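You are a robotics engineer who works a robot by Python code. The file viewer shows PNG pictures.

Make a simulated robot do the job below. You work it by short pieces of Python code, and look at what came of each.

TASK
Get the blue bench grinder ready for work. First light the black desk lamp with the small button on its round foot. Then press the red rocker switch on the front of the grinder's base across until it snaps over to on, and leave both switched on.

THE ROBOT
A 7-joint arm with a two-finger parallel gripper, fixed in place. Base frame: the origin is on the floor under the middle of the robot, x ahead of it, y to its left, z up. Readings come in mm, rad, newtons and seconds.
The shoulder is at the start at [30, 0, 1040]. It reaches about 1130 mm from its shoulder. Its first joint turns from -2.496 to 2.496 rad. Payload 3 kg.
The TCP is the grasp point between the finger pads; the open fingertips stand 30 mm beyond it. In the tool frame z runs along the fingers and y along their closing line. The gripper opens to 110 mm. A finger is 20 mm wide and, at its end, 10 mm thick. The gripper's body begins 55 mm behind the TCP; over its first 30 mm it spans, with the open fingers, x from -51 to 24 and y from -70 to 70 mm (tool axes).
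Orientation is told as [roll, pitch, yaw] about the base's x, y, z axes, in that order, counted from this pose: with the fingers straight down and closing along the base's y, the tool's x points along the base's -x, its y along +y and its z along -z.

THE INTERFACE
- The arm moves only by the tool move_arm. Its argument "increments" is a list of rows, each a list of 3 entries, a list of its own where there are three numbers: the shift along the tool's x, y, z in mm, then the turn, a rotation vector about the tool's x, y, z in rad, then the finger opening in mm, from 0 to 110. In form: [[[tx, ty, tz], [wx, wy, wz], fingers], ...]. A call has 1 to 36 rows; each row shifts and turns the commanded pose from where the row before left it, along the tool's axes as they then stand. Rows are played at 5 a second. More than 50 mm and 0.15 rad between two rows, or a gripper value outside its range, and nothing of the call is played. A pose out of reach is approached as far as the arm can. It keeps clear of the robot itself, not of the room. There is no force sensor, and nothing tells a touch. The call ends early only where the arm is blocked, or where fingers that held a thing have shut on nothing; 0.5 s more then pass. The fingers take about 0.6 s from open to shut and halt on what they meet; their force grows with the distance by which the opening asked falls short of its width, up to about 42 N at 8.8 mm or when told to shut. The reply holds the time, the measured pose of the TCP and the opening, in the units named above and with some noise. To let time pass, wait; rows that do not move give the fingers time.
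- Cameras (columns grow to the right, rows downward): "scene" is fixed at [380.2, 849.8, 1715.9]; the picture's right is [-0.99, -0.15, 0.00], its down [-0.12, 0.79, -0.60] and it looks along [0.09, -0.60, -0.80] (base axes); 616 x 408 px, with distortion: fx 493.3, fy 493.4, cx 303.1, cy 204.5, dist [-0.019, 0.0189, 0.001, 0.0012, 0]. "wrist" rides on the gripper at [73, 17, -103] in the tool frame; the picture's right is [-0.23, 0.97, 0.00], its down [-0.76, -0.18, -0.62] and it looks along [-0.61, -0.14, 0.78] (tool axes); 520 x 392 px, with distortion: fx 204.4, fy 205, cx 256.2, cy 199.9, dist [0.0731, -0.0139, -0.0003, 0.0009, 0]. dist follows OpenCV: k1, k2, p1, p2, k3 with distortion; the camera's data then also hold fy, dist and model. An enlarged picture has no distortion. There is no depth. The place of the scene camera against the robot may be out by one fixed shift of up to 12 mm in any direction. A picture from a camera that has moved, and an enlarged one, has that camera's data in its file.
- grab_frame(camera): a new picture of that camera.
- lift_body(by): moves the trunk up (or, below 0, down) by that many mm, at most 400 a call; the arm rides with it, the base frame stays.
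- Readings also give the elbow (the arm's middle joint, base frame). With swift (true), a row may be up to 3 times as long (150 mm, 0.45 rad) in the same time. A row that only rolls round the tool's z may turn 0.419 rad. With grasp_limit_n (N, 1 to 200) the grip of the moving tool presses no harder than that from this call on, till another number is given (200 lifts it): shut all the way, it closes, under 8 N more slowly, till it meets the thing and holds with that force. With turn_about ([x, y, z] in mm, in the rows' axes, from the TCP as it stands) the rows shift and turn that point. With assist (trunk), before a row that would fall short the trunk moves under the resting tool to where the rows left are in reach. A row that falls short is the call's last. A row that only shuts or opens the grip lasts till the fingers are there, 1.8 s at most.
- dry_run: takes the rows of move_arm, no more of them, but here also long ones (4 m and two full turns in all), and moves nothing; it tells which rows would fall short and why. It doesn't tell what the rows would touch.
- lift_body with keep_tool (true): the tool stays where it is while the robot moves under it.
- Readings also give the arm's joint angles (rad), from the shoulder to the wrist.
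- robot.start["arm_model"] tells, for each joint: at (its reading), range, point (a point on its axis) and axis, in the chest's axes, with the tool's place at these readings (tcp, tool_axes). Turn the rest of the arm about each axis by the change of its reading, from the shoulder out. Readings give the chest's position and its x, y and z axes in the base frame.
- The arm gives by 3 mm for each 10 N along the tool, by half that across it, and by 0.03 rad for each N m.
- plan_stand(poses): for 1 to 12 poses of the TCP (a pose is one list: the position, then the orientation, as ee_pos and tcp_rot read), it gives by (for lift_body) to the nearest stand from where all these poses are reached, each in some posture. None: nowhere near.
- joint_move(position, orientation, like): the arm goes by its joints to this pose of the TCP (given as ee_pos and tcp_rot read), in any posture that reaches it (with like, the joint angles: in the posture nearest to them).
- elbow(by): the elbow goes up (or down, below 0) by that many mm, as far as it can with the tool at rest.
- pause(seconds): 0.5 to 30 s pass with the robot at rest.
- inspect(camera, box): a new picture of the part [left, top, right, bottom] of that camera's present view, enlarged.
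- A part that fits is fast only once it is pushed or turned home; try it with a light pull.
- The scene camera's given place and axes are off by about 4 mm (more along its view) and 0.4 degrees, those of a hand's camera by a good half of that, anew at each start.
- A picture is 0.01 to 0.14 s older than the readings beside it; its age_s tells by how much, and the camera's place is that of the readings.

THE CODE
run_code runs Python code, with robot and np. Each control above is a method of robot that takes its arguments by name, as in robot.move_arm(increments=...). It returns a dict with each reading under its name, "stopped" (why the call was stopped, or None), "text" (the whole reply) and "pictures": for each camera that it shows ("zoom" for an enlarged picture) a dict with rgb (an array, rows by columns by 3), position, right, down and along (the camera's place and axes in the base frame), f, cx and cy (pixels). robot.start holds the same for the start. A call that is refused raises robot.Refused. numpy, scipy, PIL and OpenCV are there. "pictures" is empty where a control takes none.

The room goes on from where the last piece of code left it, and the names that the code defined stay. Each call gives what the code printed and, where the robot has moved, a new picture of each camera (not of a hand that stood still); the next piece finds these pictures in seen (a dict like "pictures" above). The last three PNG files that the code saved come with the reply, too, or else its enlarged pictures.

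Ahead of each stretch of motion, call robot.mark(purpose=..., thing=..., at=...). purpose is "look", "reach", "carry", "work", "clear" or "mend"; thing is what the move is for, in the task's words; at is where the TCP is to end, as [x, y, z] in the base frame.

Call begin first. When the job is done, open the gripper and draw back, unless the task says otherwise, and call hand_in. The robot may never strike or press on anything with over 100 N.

Request:
begin()

```text
The code runs in /workdir/runs/start0.
clock: 0.0
ee_pos: [130.5, 621.5, 1056.3]
tcp_rot: [0.0, -0.001, 0.0]
width: 110.1
joint angles: [-1.183, 0.283, -0.187, 0.274, 0.264, 0.393, 1.365]
elbow: [87.4, 426.8, 1424.6]
trunk travel left (down, up): [-418.0, 72.0]
chest position: [0.1, 0.0, 1124.2]
chest axes: [[1.0, 0.0, -0.0002], [0.0, 1.0, -0.0001], [0.0002, 0.0001, 1.0]]
at 0 s; pictures: scene, wrist
```

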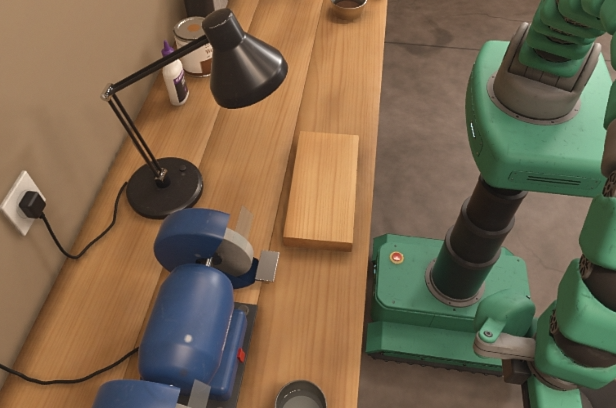

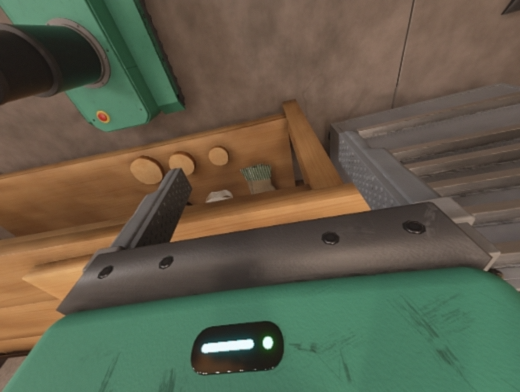

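```python
import pprint
s=robot.start
for k,v in s.items():
    if k!='pictures': print(k, v)
for c,p in s['pictures'].items():
    print(c,{k:v for k,v in p.items() if k!='rgb'})
a=robot.inspect(camera='scene',box=[110,140,230,230])
b=robot.inspect(camera='scene',box=[180,290,300,408])
c=robot.inspect(camera='scene',box=[60,180,360,408])
```

```text
stopped None
text clock: 0.0
ee_pos: [130.5, 621.5, 1056.3]
tcp_rot: [0.0, -0.001, 0.0]
width: 110.1
joint angles: [-1.183, 0.283, -0.187, 0.274, 0.264, 0.393, 1.365]
elbow: [87.4, 426.8, 1424.6]
trunk travel left (down, up): [-418.0, 72.0]
chest position: [0.1, 0.0, 1124.2]
chest axes: [[1.0, 0.0, -0.0002], [0.0, 1.0, -0.0001], [0.0002, 0.0001, 1.0]]
clock 0.0
ee_pos [130.5, 621.5, 1056.3]
tcp_rot [0.0, -0.001, 0.0]
width 110.1
joint angles [-1.183, 0.283, -0.187, 0.274, 0.264, 0.393, 1.365]
elbow [87.4, 426.8, 1424.6]
trunk travel left (down, up) [-418.0, 72.0]
chest position [0.1, 0.0, 1124.2]
chest axes [[1.0, 0.0, -0.0002], [0.0, 1.0, -0.0001], [0.0002, 0.0001, 1.0]]
arm_model {'at': [-1.18316, 0.28239, -0.18623, 0.27402, 0.26424, 0.39218, 1.36467], 'range': [[-2.46091, 2.46091], [-0.41888, 0.64577], [-0.62832, 0.62832], [-0.29671, 0.64577], [-2.86234, 2.86234], [-0.68068, 0.68068], [-3.00197, 3.00197]], 'point': [[29.8, -0.1, -83.5], [51.9, 54.1, 131.4], [80.0, 158.2, 225.9], [89.0, 422.7, 298.9], [102.6, 487.7, 271.2], [130.6, 621.4, 129.5], [130.6, 621.4, 69.5]], 'axis': [[0.0002, 0.0001, -1.0], [-2.7774, 1.134, -0.0004], [0.5007, 1.2259, -1.4989], [-3.8615, 0.3978, -0.9646], [0.1891, 0.9036, -0.3845], [-2.9364, 0.6145, -0.0002], [0.0, -0.0004, -1.0]], 'slides': [False, False, False, False, False, False, False], 'tcp': [130.6, 621.3, -65.5], 'tool_axes': [[-1.0, 0.0002, 0.0], [0.0002, 1.0, -0.0004], [0.0, -0.0004, -1.0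]]}
scene {'position': array([ 380.2,  849.8, 1715.9]), 'right': array([-0.9894, -0.1452,  0.    ]), 'down': array([-0.1157,  0.7885, -0.604 ]), 'along': array([ 0.0877, -0.5976, -0.797 ]), 'f': 493.3, 'cx': 303.1, 'cy': 204.5, 'fy': 493.4, 'dist': array([-0.019 ,  0.0189,  0.001 ,  0.0012,  0.    ]), 'model': 'radial', 'age_s': 0.023}
wrist {'position': array([  55.7,  638.1, 1159.2]), 'right': array([ 0.2269,  0.9739, -0.0011]), 'down': array([ 0.7617, -0.1767,  0.6233]), 'along': array([ 0.6069, -0.1423, -0.7819]), 'f': 204.4, 'cx': 256.2, 'cy': 199.9, 'fy': 205.0, 'dist': array([ 0.0731, -0.0139, -0.0003,  0.0009,  0.    ]), 'model': 'radial', 'age_s': 0.026}
at 0 s; pictures: 002_zoom.png, 003_zoom.png, 004_zoom.png
```

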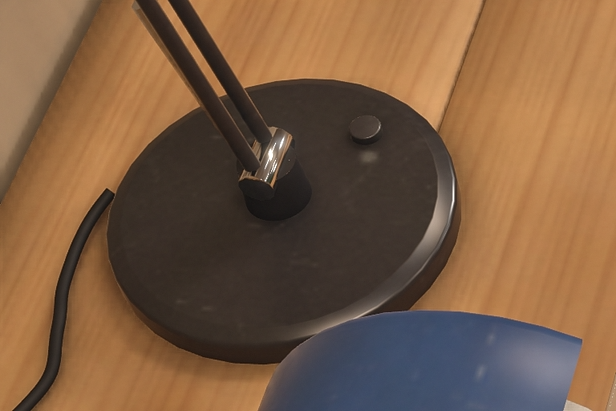

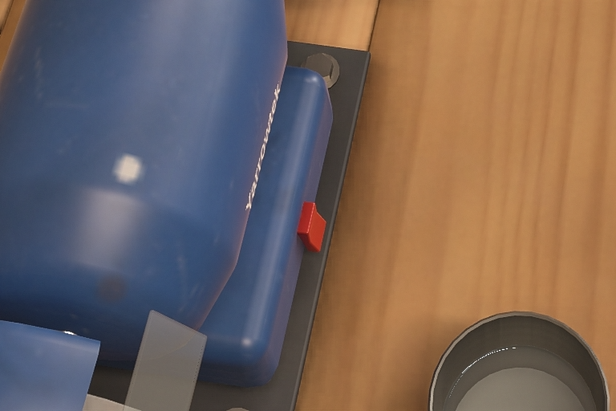

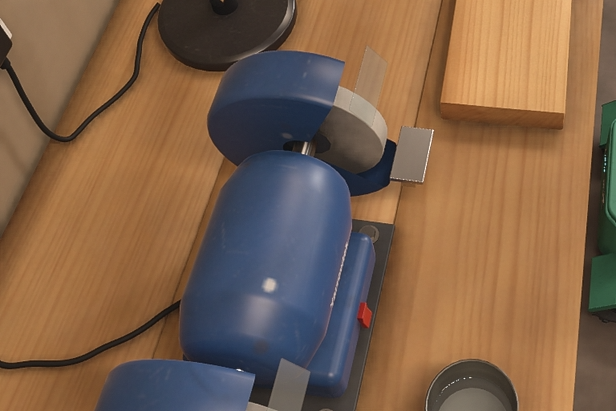

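```python
a=robot.inspect(camera='scene',box=[222,335,262,375])
b=robot.inspect(camera='scene',box=[80,0,320,160])
c=robot.inspect(camera='wrist',box=[0,0,520,392])
print({k:v for k,v in c['pictures']['zoom'].items() if k!='rgb'})
```

```text
{'position': array([  55.7,  638.1, 1159.2]), 'right': array([ 0.2269,  0.9739, -0.0011]), 'down': array([ 0.7617, -0.1767,  0.6233]), 'along': array([ 0.6069, -0.1423, -0.7819]), 'f': 215.3, 'cx': 257.2, 'cy': 199.2, 'age_s': 0.026}
at 0 s; pictures: 005_zoom.png, 006_zoom.png, 007_zoom.png
```

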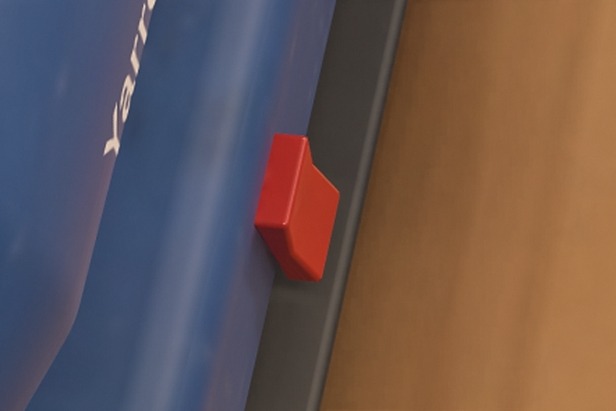

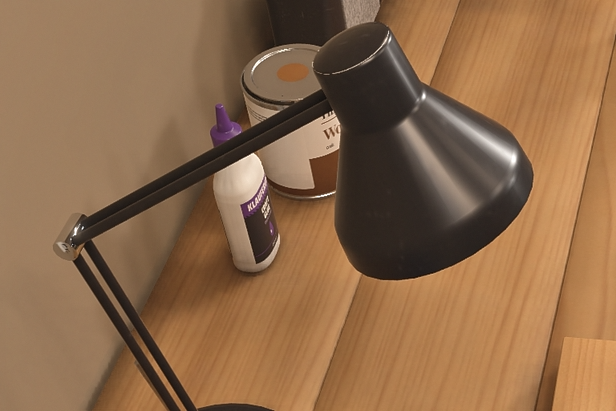

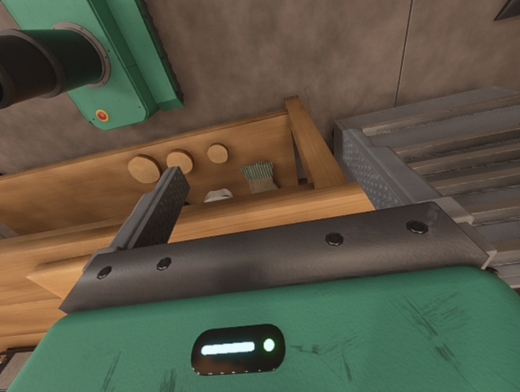

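```python
import cv2
from PIL import Image
from scipy.spatial.transform import Rotation as Rot
def ray(p,u,v):
    f=p['f']; fy=p.get('fy',f)
    if 'dist' in p:
        K=np.array([[f,0,p['cx']],[0,fy,p['cy']],[0,0,1.]])
        x,y=cv2.undistortPoints(np.array([[[u,v]]],float),K,np.array(p['dist'],float))[0,0]
    else:
        x,y=(u-p['cx'])/f,(v-p['cy'])/fy
    d=x*np.array(p['right'])+y*np.array(p['down'])+np.array(p['along'])
    return np.array(p['position'],float), d/np.linalg.norm(d)
def atz(p,u,v,z):
    o,d=ray(p,u,v); return o+d*(z-o[2])/d[2]
def proj(p,P):
    P=np.atleast_2d(np.array(P,float))-np.array(p['position'])
    c=np.stack([P@np.array(p['right']),P@np.array(p['down']),P@np.array(p['along'])],1)
    f=p['f']; fy=p.get('fy',f)
    K=np.array([[f,0,p['cx']],[0,fy,p['cy']],[0,0,1.]])
    return cv2.projectPoints(c,np.zeros(3),np.zeros(3),K,np.array(p.get('dist',np.zeros(5)),float))[0][:,0]
def tri(rays):
    A=np.zeros((3,3));b=np.zeros(3)
    for o,d in rays:
        M=np.eye(3)-np.outer(d,d);A+=M;b+=M@o
    P=np.linalg.solve(A,b)
    return P,[float(np.linalg.norm(np.cross(P-o,d))) for o,d in rays]
np.set_printoptions(precision=3,suppress=True)
S0=s['pictures']['scene'];W0=s['pictures']['wrist']
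w1=robot.inspect(camera='wrist',box=[0,210,130,310])['pictures']['zoom']
w2=robot.inspect(camera='wrist',box=[260,150,390,250])['pictures']['zoom']
s1=robot.inspect(camera='scene',box=[240,115,440,265])['pictures']['zoom']
for z in [700,750,800,850,900]:
    print(z,atz(S0,387,0,z),atz(S0,358,400,z),atz(S0,183,169,z+25),atz(S0,242,355,z+40))
```

```text
700 [ 319.172 -919.755  700.   ] [313.277 554.857 700.   ] [824.028  35.61  725.   ] [554.439 512.943 740.   ]
750 [ 322.176 -832.662  750.   ] [316.571 569.373 750.   ] [801.633  76.693 775.   ] [545.512 530.202 790.   ]
800 [ 325.179 -745.569  800.   ] [319.865 583.889 800.   ] [779.238 117.776 825.   ] [536.585 547.461 840.   ]
850 [ 328.183 -658.476  850.   ] [323.159 598.406 850.   ] [756.842 158.86  875.   ] [527.658 564.72  890.   ]
900 [ 331.187 -571.383  900.   ] [326.452 612.922 900.   ] [734.447 199.943 925.   ] [518.731 581.978 940.   ]
at 0 s; pictures: 008_zoom.png, 009_zoom.png, 010_zoom.png
```

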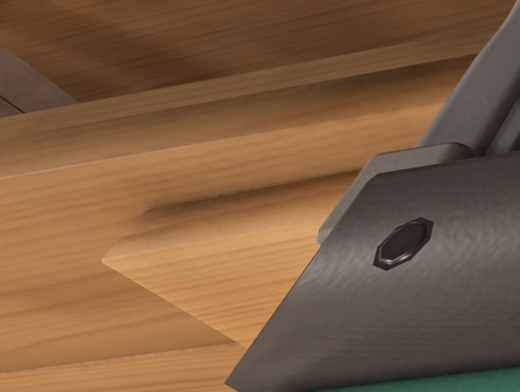

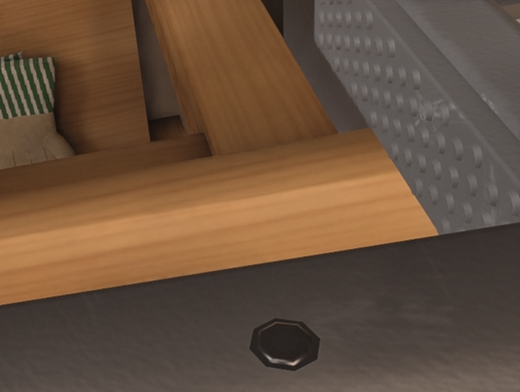

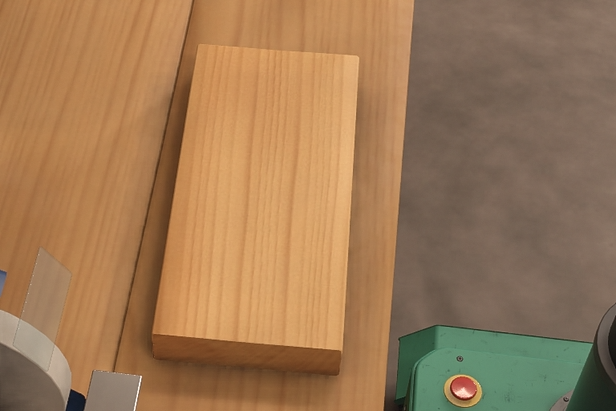

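```python
print(tri([ray(w1,102,260),ray(s1,359,56)]))
print('estop',tri([ray(W0,103,117),ray(s1,463,386)]))
# bench edge
for z in [800,825,850,875,900]:
    print(z, atz(w1,0,178,z),atz(w1,440,100,z),atz(w2,0,238,z),atz(w2,385,155,z), atz(s1,413,5,z),atz(s1,385,400,z))
```

```text
(array([373.989,   5.848, 881.138]), [4.351220140472497, 4.351220140472527])
estop (array([189.056, -84.509, 219.57 ]), [9.11184541161329, 9.111845411613215])
800 [ 365.95  -147.524  800.   ] [364.683 203.052 800.   ] [366.757 567.599 800.   ] [355.236 786.645 800.   ] [ 323.408 -159.792  800.   ] [320.897 293.452 800.   ]
825 [344.357 -92.845 825.   ] [343.178 233.331 825.   ] [345.108 572.506 825.   ] [334.388 776.306 825.   ] [ 324.958 -132.234  825.   ] [322.516 308.638 825.   ]
850 [322.764 -38.166 850.   ] [321.673 263.61  850.   ] [323.458 577.412 850.   ] [313.541 765.968 850.   ] [ 326.508 -104.677  850.   ] [324.134 323.824 850.   ]
875 [301.171  16.512 875.   ] [300.168 293.889 875.   ] [301.809 582.319 875.   ] [292.693 755.629 875.   ] [328.058 -77.119 875.   ] [325.753 339.009 875.   ]
900 [279.578  71.191 900.   ] [278.663 324.168 900.   ] [280.16  587.226 900.   ] [271.846 745.291 900.   ] [329.609 -49.562 900.   ] [327.372 354.195 900.   ]
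at 0 s; pictures: none, as the robot has not moved
```

```python
za=robot.inspect(camera='scene',box=[140,150,200,200])['pictures']['zoom']
zb=robot.inspect(camera='scene',box=[90,75,130,115])['pictures']['zoom']
zc=robot.inspect(camera='scene',box=[150,190,330,408])['pictures']['zoom']
for n,(u,v,z) in dict(btn=(181.5,168.5,875),basec=(164,186,870),baseL=(127,190,868),baseR=(202,182,868),cup=(301,402,900),plate=(257,304,853),rest=(268,265,930),sw=(242,355,885)).items():
    print(n,atz(S0,u,v,z))
```

```text
btn [760.661 157.892 875.   ]
basec [786.351 209.305 870.   ]
baseL [865.098 230.643 868.   ]
baseR [706.51 184.35 868.  ]
cup [416.11  629.242 900.   ]
plate [527.585 450.752 853.   ]
rest [510.08  407.202 930.   ]
sw [528.551 562.994 885.   ]
at 0 s; pictures: 011_zoom.png, 012_zoom.png, 013_zoom.png
```

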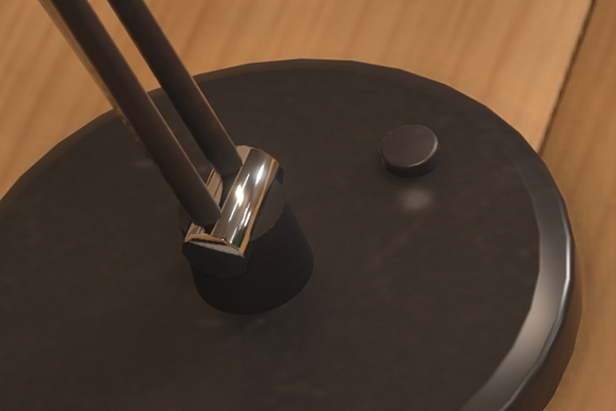

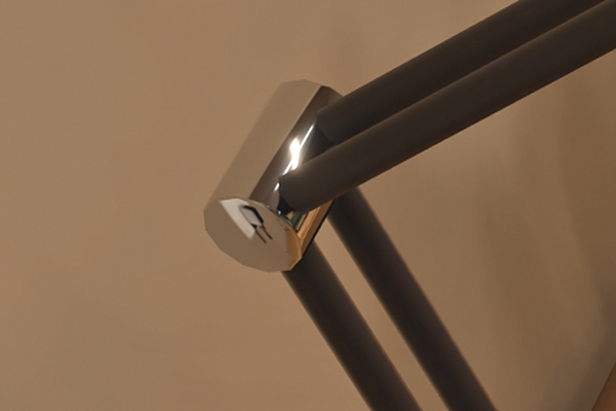

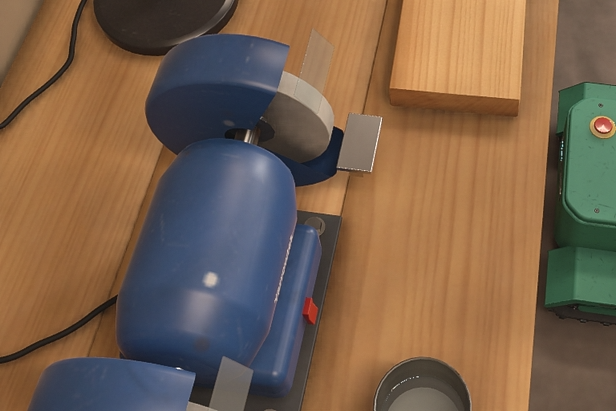

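```python
print('btn',atz(za,409,147,876))
post=atz(za,254,270,870);print('post',post)
h1=atz(za,214,252,915);h2=atz(za,256,166,915);print(h1,h2,(h2-h1)/np.linalg.norm(h2-h1))
for z in [1100,1150,1200]:
    e1=atz(zb,252,234,z);e2=atz(zb,312,117,z);print(e1,e2,(e2-e1)/np.linalg.norm(e2-e1),np.linalg.norm(e2-e1))
def atplane(p,u,v,P0,n):
    o,d=ray(p,u,v); return o+d*((np.array(P0)-o)@n)/(d@n)
for n in [np.array([0,1,0.]),np.array([0.1,1,0.]),np.array([0.2,1,0]),np.array([-0.1,1,0])]:
    print(n,[atplane(S0,u,v,post,n) for u,v in [(108,93),(220,20),(250,80),(287,68),(215,100)]])
# grinder
print('plate edge',atz(zc,341,215,853),atz(zc,305,408,853))
print('base top edge',atz(zc,318,235,905),atz(zc,285,375,905))
print('cup',atz(zc,374,405,910),atz(zc,471,408,910),atz(zc,422,357,910))
print('rest',[atz(zc,u,v,950) for u,v in [(349,114),(382,117),(372,171),(337,167)]])
```

```text
btn [759.013 156.564 876.   ]
post [790.474 200.837 870.   ]
[780.788 231.034 915.   ] [779.308 201.032 915.   ] [-0.049 -0.999  0.   ]
[ 855.015  192.588 1100.   ] [ 856.646  159.341 1100.   ] [ 0.049 -0.999  0.   ] 33.28748135764531
[ 816.468  245.942 1150.   ] [ 817.967  215.394 1150.   ] [ 0.049 -0.999  0.   ] 30.585136710978183
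[ 777.922  299.296 1200.   ] [ 779.288  271.447 1200.   ] [ 0.049 -0.999  0.   ] 27.882792064310948
[0. 1. 0.] [array([ 838.093,  200.837, 1120.449]), array([ 603.207,  200.837, 1290.168]), array([ 566.06 ,  200.837, 1180.837]), array([ 501.943,  200.837, 1212.453]), array([ 634.375,  200.837, 1128.655])]
[0.1 1.  0. ] [array([ 841.708,  195.714, 1115.748]), array([ 596.543,  220.231, 1302.89 ]), array([ 559.444,  223.94 , 1199.885]), array([ 496.427,  230.242, 1235.265]), array([ 628.012,  217.084, 1143.356])]
[0.2 1.  0. ] [array([ 845.917,  189.749, 1110.275]), array([ 589.387,  241.055, 1316.551]), array([ 552.425,  248.447, 1220.091]), array([ 490.696,  260.793, 1258.965]), array([ 621.108,  234.711, 1159.307])]
[-0.1  1.   0. ] [array([ 834.955,  205.286, 1124.53 ]), array([ 609.429,  182.733, 1278.291]), array([ 572.308,  179.021, 1162.85 ]), array([ 507.257,  172.516, 1190.482]), array([ 640.258,  185.816, 1115.062])]
plate edge [526.807 451.476 853.   ] [521.    639.675 853.   ]
base top edge [535.233 498.65  905.   ] [535.477 628.426 905.   ]
cup [455.318 642.863 910.   ] [375.025 633.498 910.   ] [421.596 597.943 910.   ]
rest [array([524.016, 390.732, 950.   ]), array([491.804, 389.437, 950.   ]), array([490.777, 448.493, 950.   ]), array([523.764, 449.109, 950.   ])]
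at 0 s; pictures: none, as the robot has not moved
```

```python
zr=robot.inspect(camera='scene',box=[436,200,616,408])['pictures']['zoom']
im=zr['rgb'].copy()
M=s['arm_model'];ch=np.array(s['chest position'])
pts=[np.array(p)+ch for p in M['point']]+[np.array(s['ee_pos']),W0['position']]
uv=proj(zr,pts);print(uv)
for a,b in zip(uv[:-2],uv[1:-1]): cv2.line(im,tuple(a.astype(int)),tuple(b.astype(int)),(255,255,0),1)
cv2.circle(im,tuple(uv[-1].astype(int)),3,(255,0,0),-1)
for z in [1110,1160,1195,1254]:
    c=[[130.5+50*np.cos(t),621.5+50*np.sin(t),z] for t in np.linspace(0,6.283,40)]
    cv2.polylines(im,[proj(zr,c).astype(np.int32)],True,(255,0,255),1)
Image.fromarray(im).resize((1232,822)).save('arm.png')
zh=robot.inspect(camera='scene',box=[170,0,320,120])['pictures']['zoom']
Image.fromarray(zh['rgb']).save('head.png')
r=robot.dry_run(increments=[[[-100,-100,0],[0,-0.5,0],0]])
print(r)
```

```text
[[ 445.965 -202.903]
 [ 521.955 -362.522]
 [ 565.146 -405.391]
 [ 730.575 -255.514]
 [ 706.433 -120.57 ]
 [ 559.487  266.624]
 [ 508.75   309.763]
 [ 421.439  384.478]
 [ 627.111  380.232]]
{'stopped': None, 'text': 'every row is in reach', 'every row is in reach': '', 'pictures': {}}
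at 0 s; pictures: scene, wrist, arm.png, head.png
```

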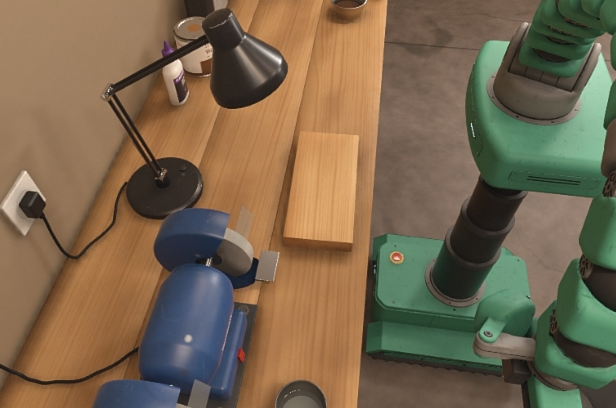

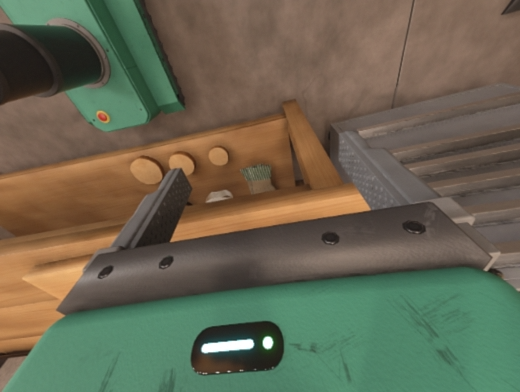

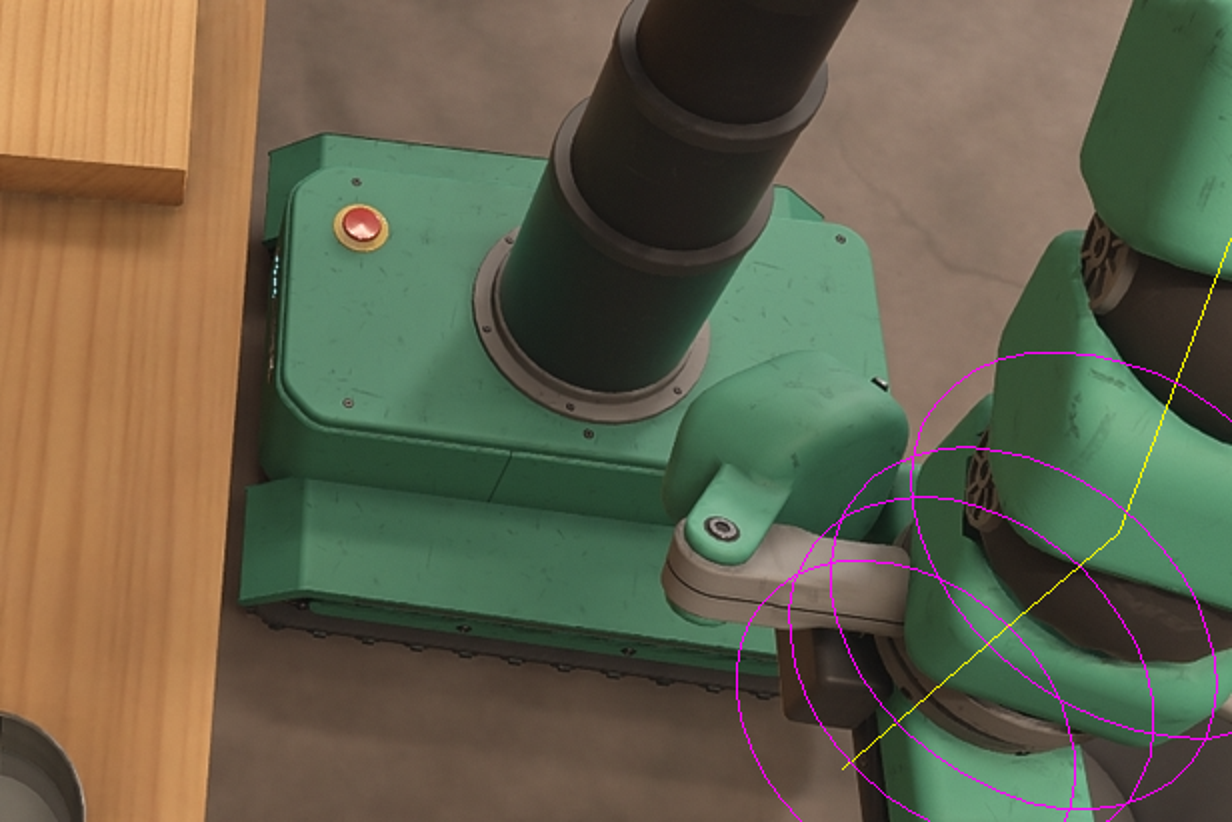

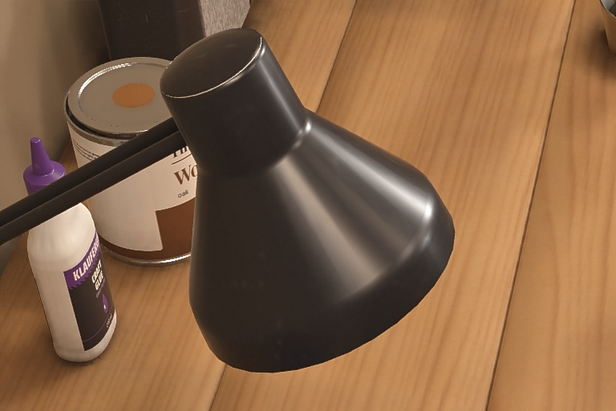

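```python
from scipy.interpolate import CubicSpline, PchipInterpolator
R0=np.diag([-1.,1,-1])
def Rrpy(rpy): return Rot.from_euler('xyz',rpy).as_matrix()@R0
def RTA(T,A): return Rrpy([0,-np.radians(T),np.radians(A)])
cmd=[np.array(s['ee_pos'],float),Rrpy(s['tcp_rot'])]
def rows_for(poses,grip,start=None):
    p,R=start if start is not None else cmd
    rows=[]
    for i,(q,Q) in enumerate(poses):
        g=grip[i] if hasattr(grip,'__len__') else grip
        rows.append([(R.T@(q-p)).tolist(),Rot.from_matrix(R.T@Q).as_rotvec().tolist(),float(g)])
        p,R=q,Q
    return rows
def curve(W):
    W=np.array(W,float)
    t=np.r_[0,np.cumsum(np.linalg.norm(np.diff(W[:,:3],axis=0),axis=1))]
    return CubicSpline(t,W,bc_type='natural'),t
def sample(cs,t0,t1,step=38):
    n=max(2,int(np.ceil((t1-t0)/step))+1)
    w=np.ones(n)
    if n>=4: w[0]=w[-1]=0.45; w[1]=w[-2]=0.9
    tt=t0+(t1-t0)*np.cumsum(w)/w.sum()
    return [(cs(t)[:3],RTA(*cs(t)[3:5])) for t in tt]
def go(poses,grip=0):
    global cmd,last
    rows=rows_for(poses,grip)
    last=robot.move_arm(increments=rows)
    cmd=[poses[-1][0].copy(),poses[-1][1].copy()]
    print(last['text']); print('stopped',last['stopped'],'cmd',cmd[0],'err',np.array(last['ee_pos'])-cmd[0],Rot.from_matrix(Rrpy(last['tcp_rot'])@cmd[1].T).as_rotvec())
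    return last
WP=[[130.5,621.5,1056.3,0,0],[305,440,1042,20,0],[425,250,1022,33,8],[525,105,995,38,30],[640,80,965,40,55],[742,128,935,40,70]]
cs,tk=curve(WP)
P=sample(cs,0,tk[-1])
head=np.array([570,200,1190.])
for q,Q in P:
    wr=q-195*Q[:,2]
    print(q.round(),wr.round(),np.linalg.norm((wr-head)[:2]).round(), np.linalg.norm(q+Q@[-85,0,-145]-head).round())
rows=rows_for(P,0)
print(max(np.linalg.norm(r[0]) for r in rows),max(np.linalg.norm(r[1]) for r in rows))
print(robot.dry_run(increments=rows)['text'])
```

```text
[ 143.  610. 1055.] [ 138.  610. 1250.] 595.0 536.0
[ 168.  586. 1054.] [ 153.  586. 1248.] 568.0 507.0
[ 195.  560. 1052.] [ 170.  560. 1245.] 538.0 474.0
[ 221.  533. 1050.] [ 186.  533. 1242.] 508.0 442.0
[ 248.  506. 1048.] [ 202.  506. 1237.] 478.0 410.0
[ 273.  478. 1045.] [ 218.  478. 1232.] 449.0 378.0
[ 297.  450. 1043.] [ 233.  450. 1227.] 419.0 347.0
[ 320.  420. 1040.] [ 248.  420. 1221.] 390.0 315.0
[ 342.  390. 1037.] [ 262.  389. 1215.] 361.0 284.0
[ 363.  359. 1034.] [ 275.  357. 1209.] 334.0 253.0
[ 383.  328. 1031.] [ 289.  322. 1202.] 307.0 223.0
[ 402.  295. 1027.] [ 302.  286. 1195.] 281.0 194.0
[ 419.  261. 1023.] [ 316.  248. 1188.] 259.0 168.0
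[ 437.  226. 1019.] [ 329.  207. 1181.] 241.0 146.0
[ 454.  192. 1014.] [ 345.  165. 1174.] 228.0 130.0
[ 474.  159. 1009.] [ 364.  124. 1166.] 220.0 123.0
[ 496.  130. 1003.] [ 388.   83. 1158.] 216.0 122.0
[524. 106. 995.] [ 420.   46. 1149.] 215.0 127.0
[557.  89. 987.] [ 460.   15. 1139.] 216.0 135.0
[593.  80. 977.] [ 507.   -9. 1128.] 218.0 147.0
[631.  79. 968.] [ 556.  -21. 1117.] 222.0 160.0
[666.  87. 958.] [ 602.  -22. 1107.] 224.0 173.0
[699. 102. 948.] [ 645.  -12. 1097.] 224.0 187.0
[728. 119. 939.] [ 681.    2. 1089.] 227.0 201.0
[742. 128. 935.] [ 699.   10. 1084.] 230.0 210.0
39.107196101940026 0.14284746418729405
would fall short: row 14, 15, 16, 17, 18, 19 (row 14: joint 4 at its end (1 is at the shoulder); short by 19.0 mm and 0.035 rad; another posture of the arm reaches the last pose; with assist the robot looks for a place from which the rows are in reach)
at 0 s; pictures: scene, wrist
```

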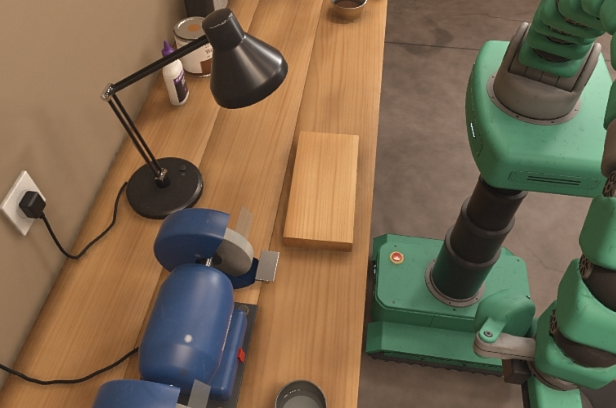

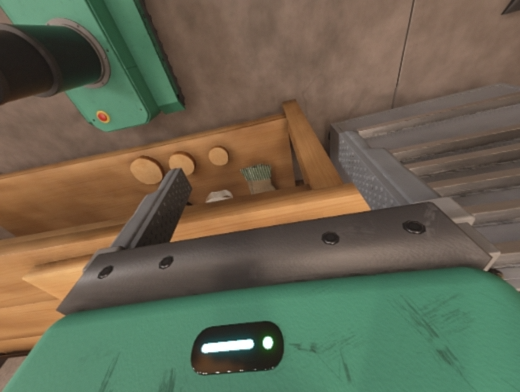

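```python
def test(WP,verbose=False):
    cs,tk=curve(WP);P=sample(cs,0,tk[-1])
    rows=rows_for(P,0)
    if verbose:
        for q,Q in P:
            wr=q-195*Q[:,2]
            print(q.round(),wr.round(),np.linalg.norm((wr-head)[:2]).round(), np.linalg.norm(q+Q@[-85,0,-145]-head).round())
    print(len(rows),round(max(np.linalg.norm(r[0]) for r in rows)),round(max(np.linalg.norm(r[1]) for r in rows),3),robot.dry_run(increments=rows)['text'][:170])
for z in [960,1020,1100]:
  for T in [-15,0,20]:
    for r in [330,360,390]:
        WPt=[[130.5,621.5,1056.3,0,0]]
        for az in [45,25,5]:
            wr=np.array([30+r*np.cos(np.radians(az)),r*np.sin(np.radians(az))])
            WPt.append([wr[0]+195*np.sin(np.radians(T)),wr[1],z,T,0])
        print(z,T,r,end=': ');test(WPt)
for z in [1160,1200,1240]:
    print(z,[atz(zr,u/2,v/2,z).round() for u,v in [(905,560),(720,527),(668,500),(700,400),(810,350),(905,430)]])
print('chest',[atz(S0,u,v,1030).round() for u,v in [(485,42),(470,100),(490,150),(600,165)]])
```

```text
960 -15 330: 18 41 0.033 every row is in reach
960 -15 360: 18 40 0.035 every row is in reach
960 -15 390: 19 38 0.034 every row is in reach
960 0 330: 19 38 0.001 would fall short: row 12, 13, 16, 17, 18 (row 12: joint 4 at its end (1 is at the shoulder); short by 13.0 mm and 0.0 rad; the last pose is in reach with the trunk moved 
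960 0 360: 19 38 0.001 every row is in reach
960 0 390: 19 39 0.001 every row is in reach
960 20 330: 19 39 0.041 would fall short: row 11, 12, 13, 15, 16, 17, 18, 19 (row 11: joint 4 at its end (1 is at the shoulder); short by 16.0 mm and 0.017 rad; the last pose is in reach with th
960 20 360: 20 37 0.04 would fall short: row 19 (row 19: joint 4 at its end (1 is at the shoulder); short by 34.0 mm and 0.0 rad; the last pose is in reach with the trunk moved by -50.0 mm; wit
960 20 390: 20 38 0.041 every row is in reach
1020 -15 330: 18 40 0.034 every row is in reach
1020 -15 360: 18 39 0.035 every row is in reach
1020 -15 390: 18 39 0.036 every row is in reach
1020 0 330: 18 39 0.001 every row is in reach
1020 0 360: 19 37 0.001 every row is in reach
1020 0 390: 19 38 0.001 every row is in reach
1020 20 330: 19 38 0.041 would fall short: row 12, 13, 14, 15, 16, 17, 18, 19 (row 12: joint 4 at its end (1 is at the shoulder); short by 38.0 mm and 0.017 rad; the last pose is in reach with th
1020 20 360: 19 39 0.043 every row is in reach
1020 20 390: 20 38 0.042 every row is in reach
1100 -15 330: 18 40 0.034 every row is in reach
1100 -15 360: 18 39 0.035 every row is in reach
1100 -15 390: 18 39 0.036 every row is in reach
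1100 0 330: 18 40 0.001 every row is in reach
1100 0 360: 19 37 0.001 every row is in reach
1100 0 390: 19 38 0.001 every row is in reach
1100 20 330: 19 38 0.041 every row is in reach
1100 20 360: 19 39 0.043 every row is in reach
1100 20 390: 20 38 0.042 every row is in reach
1160 [array([ 145.,  593., 1160.]), array([ 198.,  590., 1160.]), array([ 213.,  584., 1160.]), array([ 201.,  549., 1160.]), array([ 165.,  526., 1160.]), array([ 139.,  550., 1160.])]
1200 [array([ 162.,  611., 1200.]), array([ 211.,  609., 1200.]), array([ 225.,  603., 1200.]), array([ 214.,  571., 1200.]), array([ 181.,  549., 1200.]), array([ 156.,  572., 1200.])]
1240 [array([ 178.,  630., 1240.]), array([ 224.,  628., 1240.]), array([ 237.,  622., 1240.]), array([ 227.,  592., 1240.]), array([ 196.,  573., 1240.]), array([ 174.,  593., 1240.])]
chest [array([ 105., -198., 1030.]), array([ 151.,   15., 1030.]), array([ 122.,  155., 1030.]), array([ -78.,  163., 1030.])]
at 0 s; pictures: scene, wrist
```

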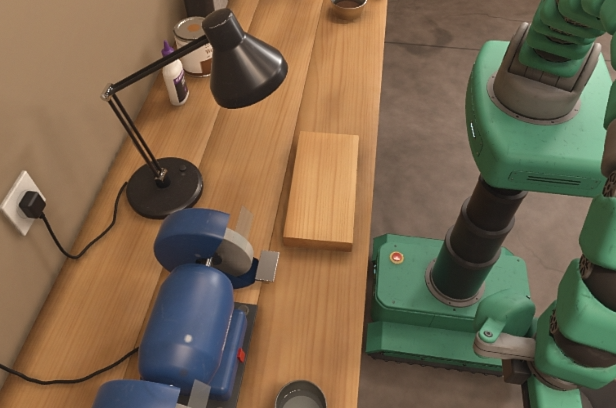

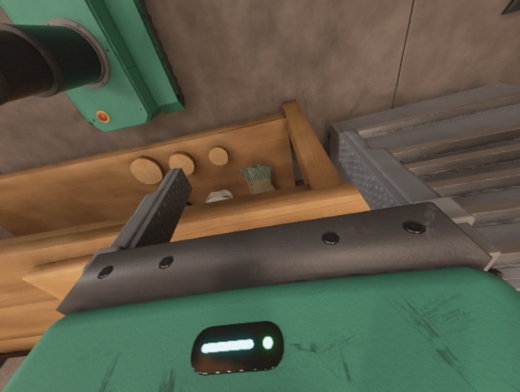

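```python
WP=[[130.5,621.5,1056.3,0,0],[245,395,1048,0,0],[325,190,1038,0,3],[410,50,1022,8,14],[530,15,995,24,35],[650,50,965,35,55],[742,128,935,40,70]]
test(WP,True)
```

```text
[ 139.  606. 1056.] [ 139.  606. 1251.] 593.0 534.0
[ 155.  576. 1055.] [ 155.  576. 1250.] 560.0 500.0
[ 173.  542. 1054.] [ 173.  542. 1249.] 524.0 463.0
[ 191.  508. 1052.] [ 190.  508. 1247.] 489.0 426.0
[ 208.  474. 1051.] [ 207.  474. 1246.] 454.0 390.0
[ 225.  440. 1050.] [ 224.  440. 1245.] 421.0 354.0
[ 240.  405. 1048.] [ 240.  405. 1243.] 388.0 319.0
[ 255.  371. 1047.] [ 256.  371. 1242.] 358.0 286.0
[ 269.  336. 1046.] [ 271.  336. 1241.] 329.0 254.0
[ 283.  301. 1044.] [ 285.  301. 1239.] 303.0 225.0
[ 297.  265. 1042.] [ 298.  265. 1237.] 279.0 199.0
[ 310.  229. 1040.] [ 311.  229. 1235.] 260.0 177.0
[ 324.  193. 1038.] [ 324.  193. 1233.] 246.0 161.0
[ 339.  156. 1036.] [ 337.  155. 1231.] 238.0 153.0
[ 355.  120. 1033.] [ 349.  119. 1228.] 235.0 153.0
[ 375.   87. 1029.] [ 362.   85. 1224.] 237.0 158.0
[ 399.   59. 1024.] [ 377.   54. 1218.] 242.0 165.0
[ 429.   38. 1018.] [ 395.   27. 1209.] 246.0 170.0
[ 464.   23. 1010.] [ 417.    3. 1198.] 250.0 173.0
[ 502.   16. 1001.] [ 443.  -18. 1184.] 252.0 176.0
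[540.  15. 993.] [ 474.  -34. 1169.] 253.0 179.0
[578.  21. 984.] [ 509.  -44. 1154.] 252.0 181.0
[614.  32. 975.] [ 545.  -47. 1140.] 248.0 183.0
[647.  48. 966.] [ 582.  -42. 1126.] 243.0 185.0
[677.  69. 957.] [ 618.  -32. 1113.] 237.0 189.0
[706.  93. 948.] [ 653.  -16. 1101.] 231.0 195.0
[730. 116. 939.] [ 684.    1. 1090.] 229.0 204.0
[742. 128. 935.] [ 699.   10. 1084.] 230.0 210.0
28 40 0.146 every row is in reach
at 0 s; pictures: scene, wrist
```

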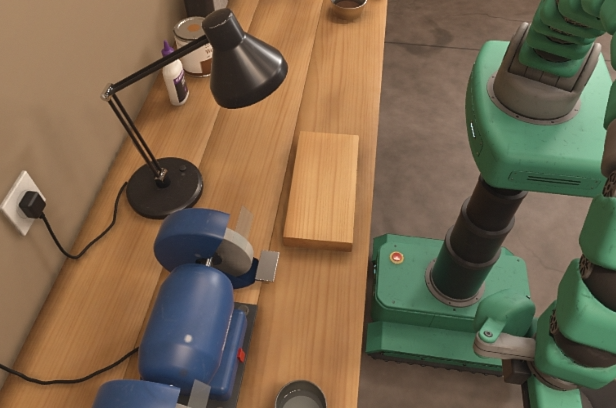

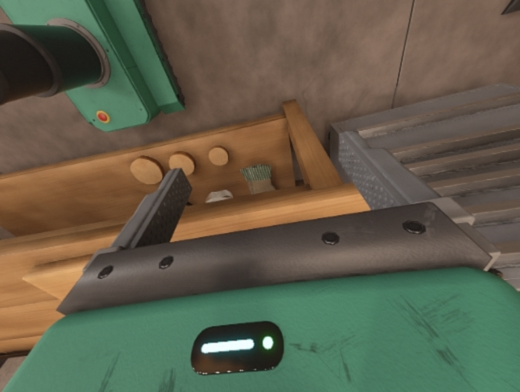

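```python
fo1=robot.inspect(camera='wrist',box=[130,150,217,215])['pictures']['zoom']
fo2=robot.inspect(camera='wrist',box=[310,110,397,175])['pictures']['zoom']
Image.fromarray(np.hstack([fo1['rgb'],fo2['rgb']])).save('fing.png')
sw0=robot.inspect(camera='scene',box=[222,335,262,375])['pictures']['zoom']
cs,tk=curve(WP)
t1=tk[3]+75
P=sample(cs,0,t1)
robot.mark(purpose='reach',thing="small button on the black desk lamp's round foot",at=P[-1][0].round().tolist())
g=[max(0,110-14*(i+1)) for i in range(len(P))]
r=go(P,g)
```

```text
clock: 5.2
ee_pos: [476.3, 21.5, 1008.1]
tcp_rot: [-0.002, -0.302, 0.449]
width: 0.0
joint angles: [0.019, 0.134, 0.122, 0.597, -0.621, 0.033, 0.019]
elbow: [330.1, -48.0, 1454.7]
joints allow a turn about the tool's z of: [4.712, -3.665]
trunk travel left (down, up): [-418.0, 72.0]
chest position: [0.3, -0.1, 1124.7]
chest axes: [[1.0, 0.0, -0.0004], [0.0, 1.0, 0.0], [0.0004, 0.0, 1.0]]
stopped None cmd [ 476.961   20.168 1007.176] err [-0.661  1.332  0.924] [-0.001 -0.003  0.001]
at 5 s; pictures: scene, wrist, fing.png
```

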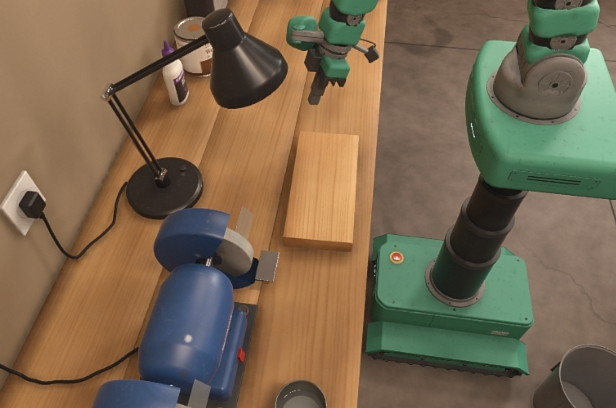

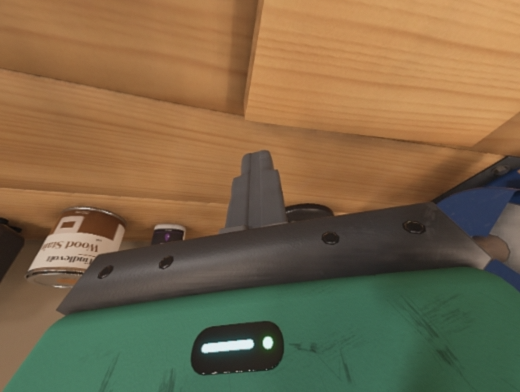

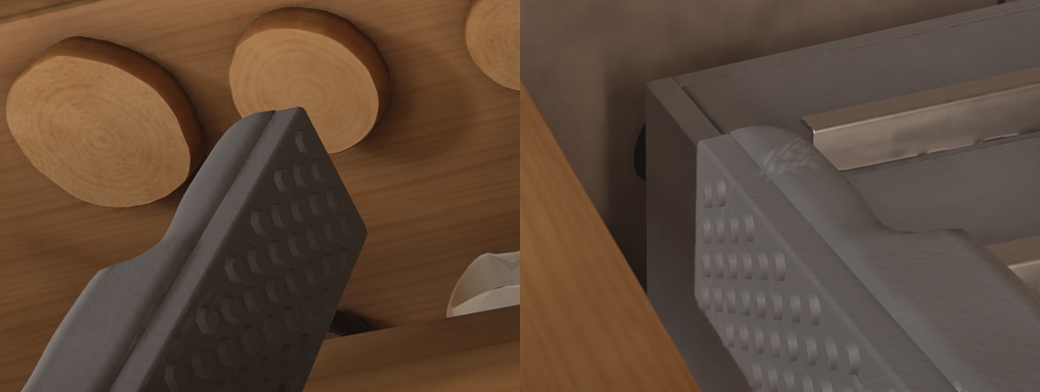

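```python
def pose(r): return np.array(r['ee_pos'],float),Rrpy(r['tcp_rot'])
p1,Q1=pose(r);S1=seen['scene'];W1=seen['wrist']
def show(p,name,pts=None,lines=None,k=2):
    im=cv2.resize(p['rgb'],None,fx=k,fy=k,interpolation=cv2.INTER_CUBIC)
    f=lambda P:((proj(p,P)+0.5)*k-0.5).round().astype(np.int32)
    if pts is not None:
        for uv in f(pts): cv2.drawMarker(im,tuple(int(x) for x in uv),(255,255,0),cv2.MARKER_CROSS,9,1)
    for L in (lines or []): cv2.polylines(im,[f(L)],False,(0,255,255),1)
    Image.fromarray(im).save(name)
def zoomat(cam,P,half,ref=None):
    ref=ref or seen[cam]
    u,v=proj(ref,P)[0]; h,w=ref['rgb'].shape[:2]
    hw=half*w/h
    return robot.inspect(camera=cam,box=[int(max(0,u-hw)),int(max(0,v-half)),int(min(w,u+hw)),int(min(h,v+half))])['pictures']['zoom']
tipT=np.array([[10,-10,30],[10,10,30],[-10,10,30],[-10,-10,30],[10,-10,30.]])
h1=robot.inspect(camera='scene',box=[250,0,420,113])['pictures']['zoom']
show(h1,'a.png',pts=[p1,p1-195*Q1[:,2],W1['position']],lines=[p1+tipT@Q1.T])
f1=zoomat('wrist',p1+Q1@[10,0,30],33)
show(f1,'b.png',lines=[p1+tipT@Q1.T])
l1=zoomat('wrist',[759,157,876],33)
show(l1,'c.png',pts=[[759,157,876]])
```

```text
at 5 s; pictures: a.png, b.png, c.png
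```

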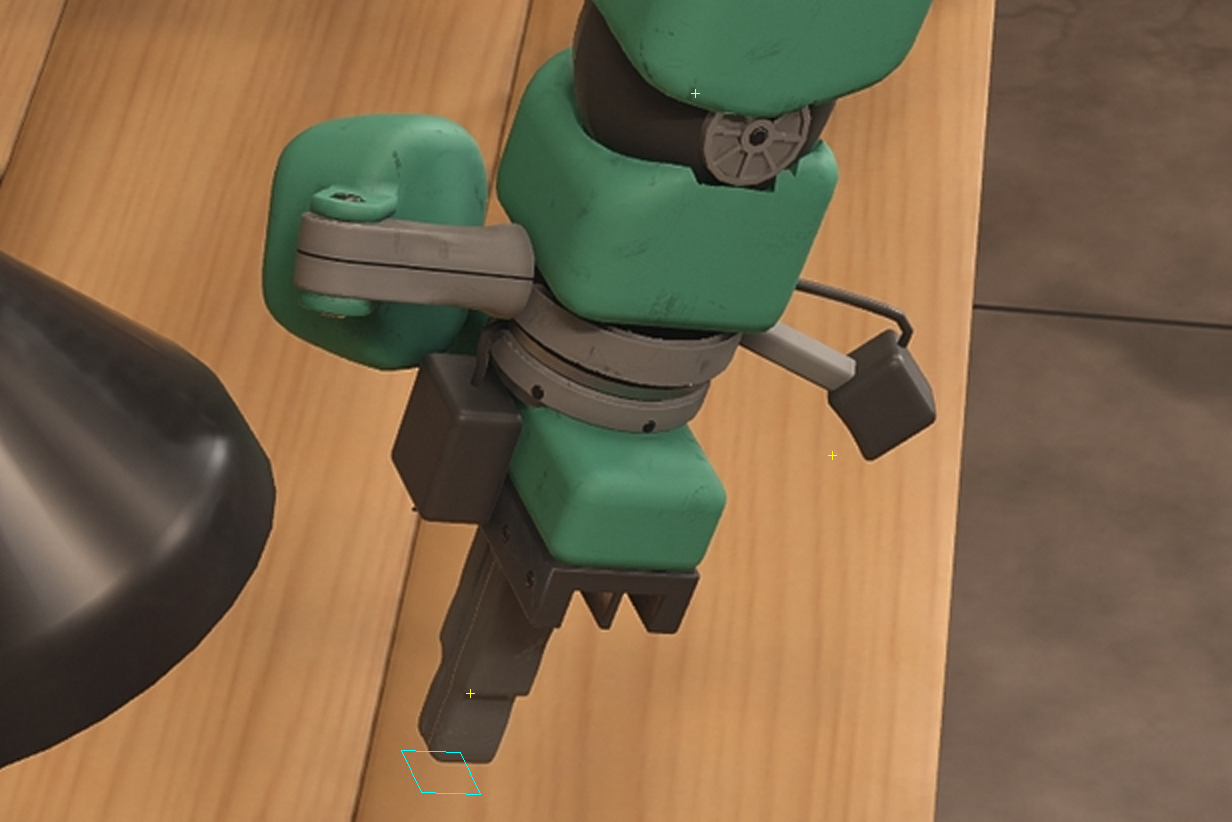

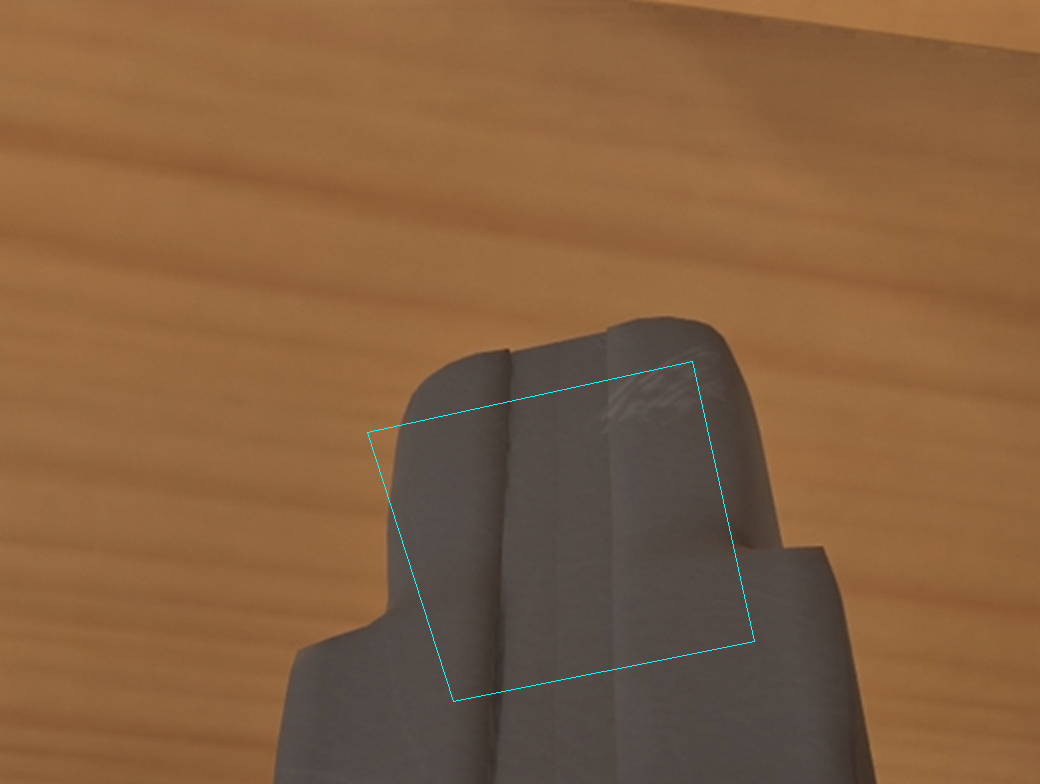

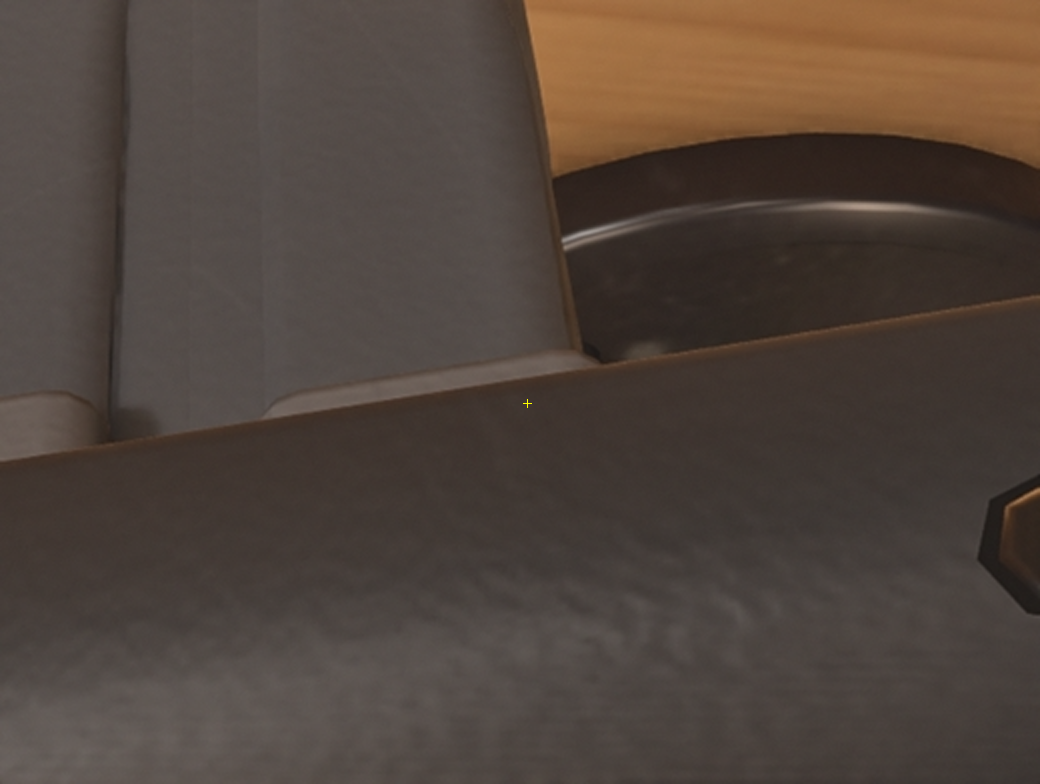

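```python
p0,Q0=pose(s)
def toolray(rr,p,Q): return Q.T@(rr[0]-p),Q.T@rr[1]
print('hinge in tool',tri([toolray(ray(zr,360,263.5),p0,Q0),toolray(ray(h1,174,99),p1,Q1)]))
print('green far end',tri([toolray(ray(zr,385,182),p0,Q0),toolray(ray(h1,175,60),p1,Q1)]))
def zpx(cam,u,v,half=None):
    w,h=(616,408) if cam=='scene' else (520,392)
    half=half or h/12
    hw=half*w/h
    l=int(np.clip(u-hw,0,w-2*hw));t=int(np.clip(v-half,0,h-2*half))
    return robot.inspect(camera=cam,box=[l,t,int(l+2*hw),int(t+2*half)])['pictures']['zoom']
c1=zpx('wrist',245,118);c2=zpx('wrist',473,150)
Image.fromarray(np.hstack([c1['rgb'],c2['rgb']])).save('a.png')
d1=zpx('scene',328,140);d2=zpx('scene',318,238)
Image.fromarray(np.hstack([d1['rgb'],d2['rgb']])).save('b.png')
d3=zpx('scene',318,90);Image.fromarray(d3['rgb']).save('c.png')
print(c1['rgb'].shape,d1['rgb'].shape)
```

```text
hinge in tool (array([ -82.342,   -9.587, -149.444]), [0.3470606310599011, 0.3470606310598946])
green far end (array([ -60.509,  -67.684, -140.023]), [0.4887036104161809, 0.48870361041617505])
(392, 520, 3) (411, 616, 3)
at 5 s; pictures: a.png, b.png, c.png
```

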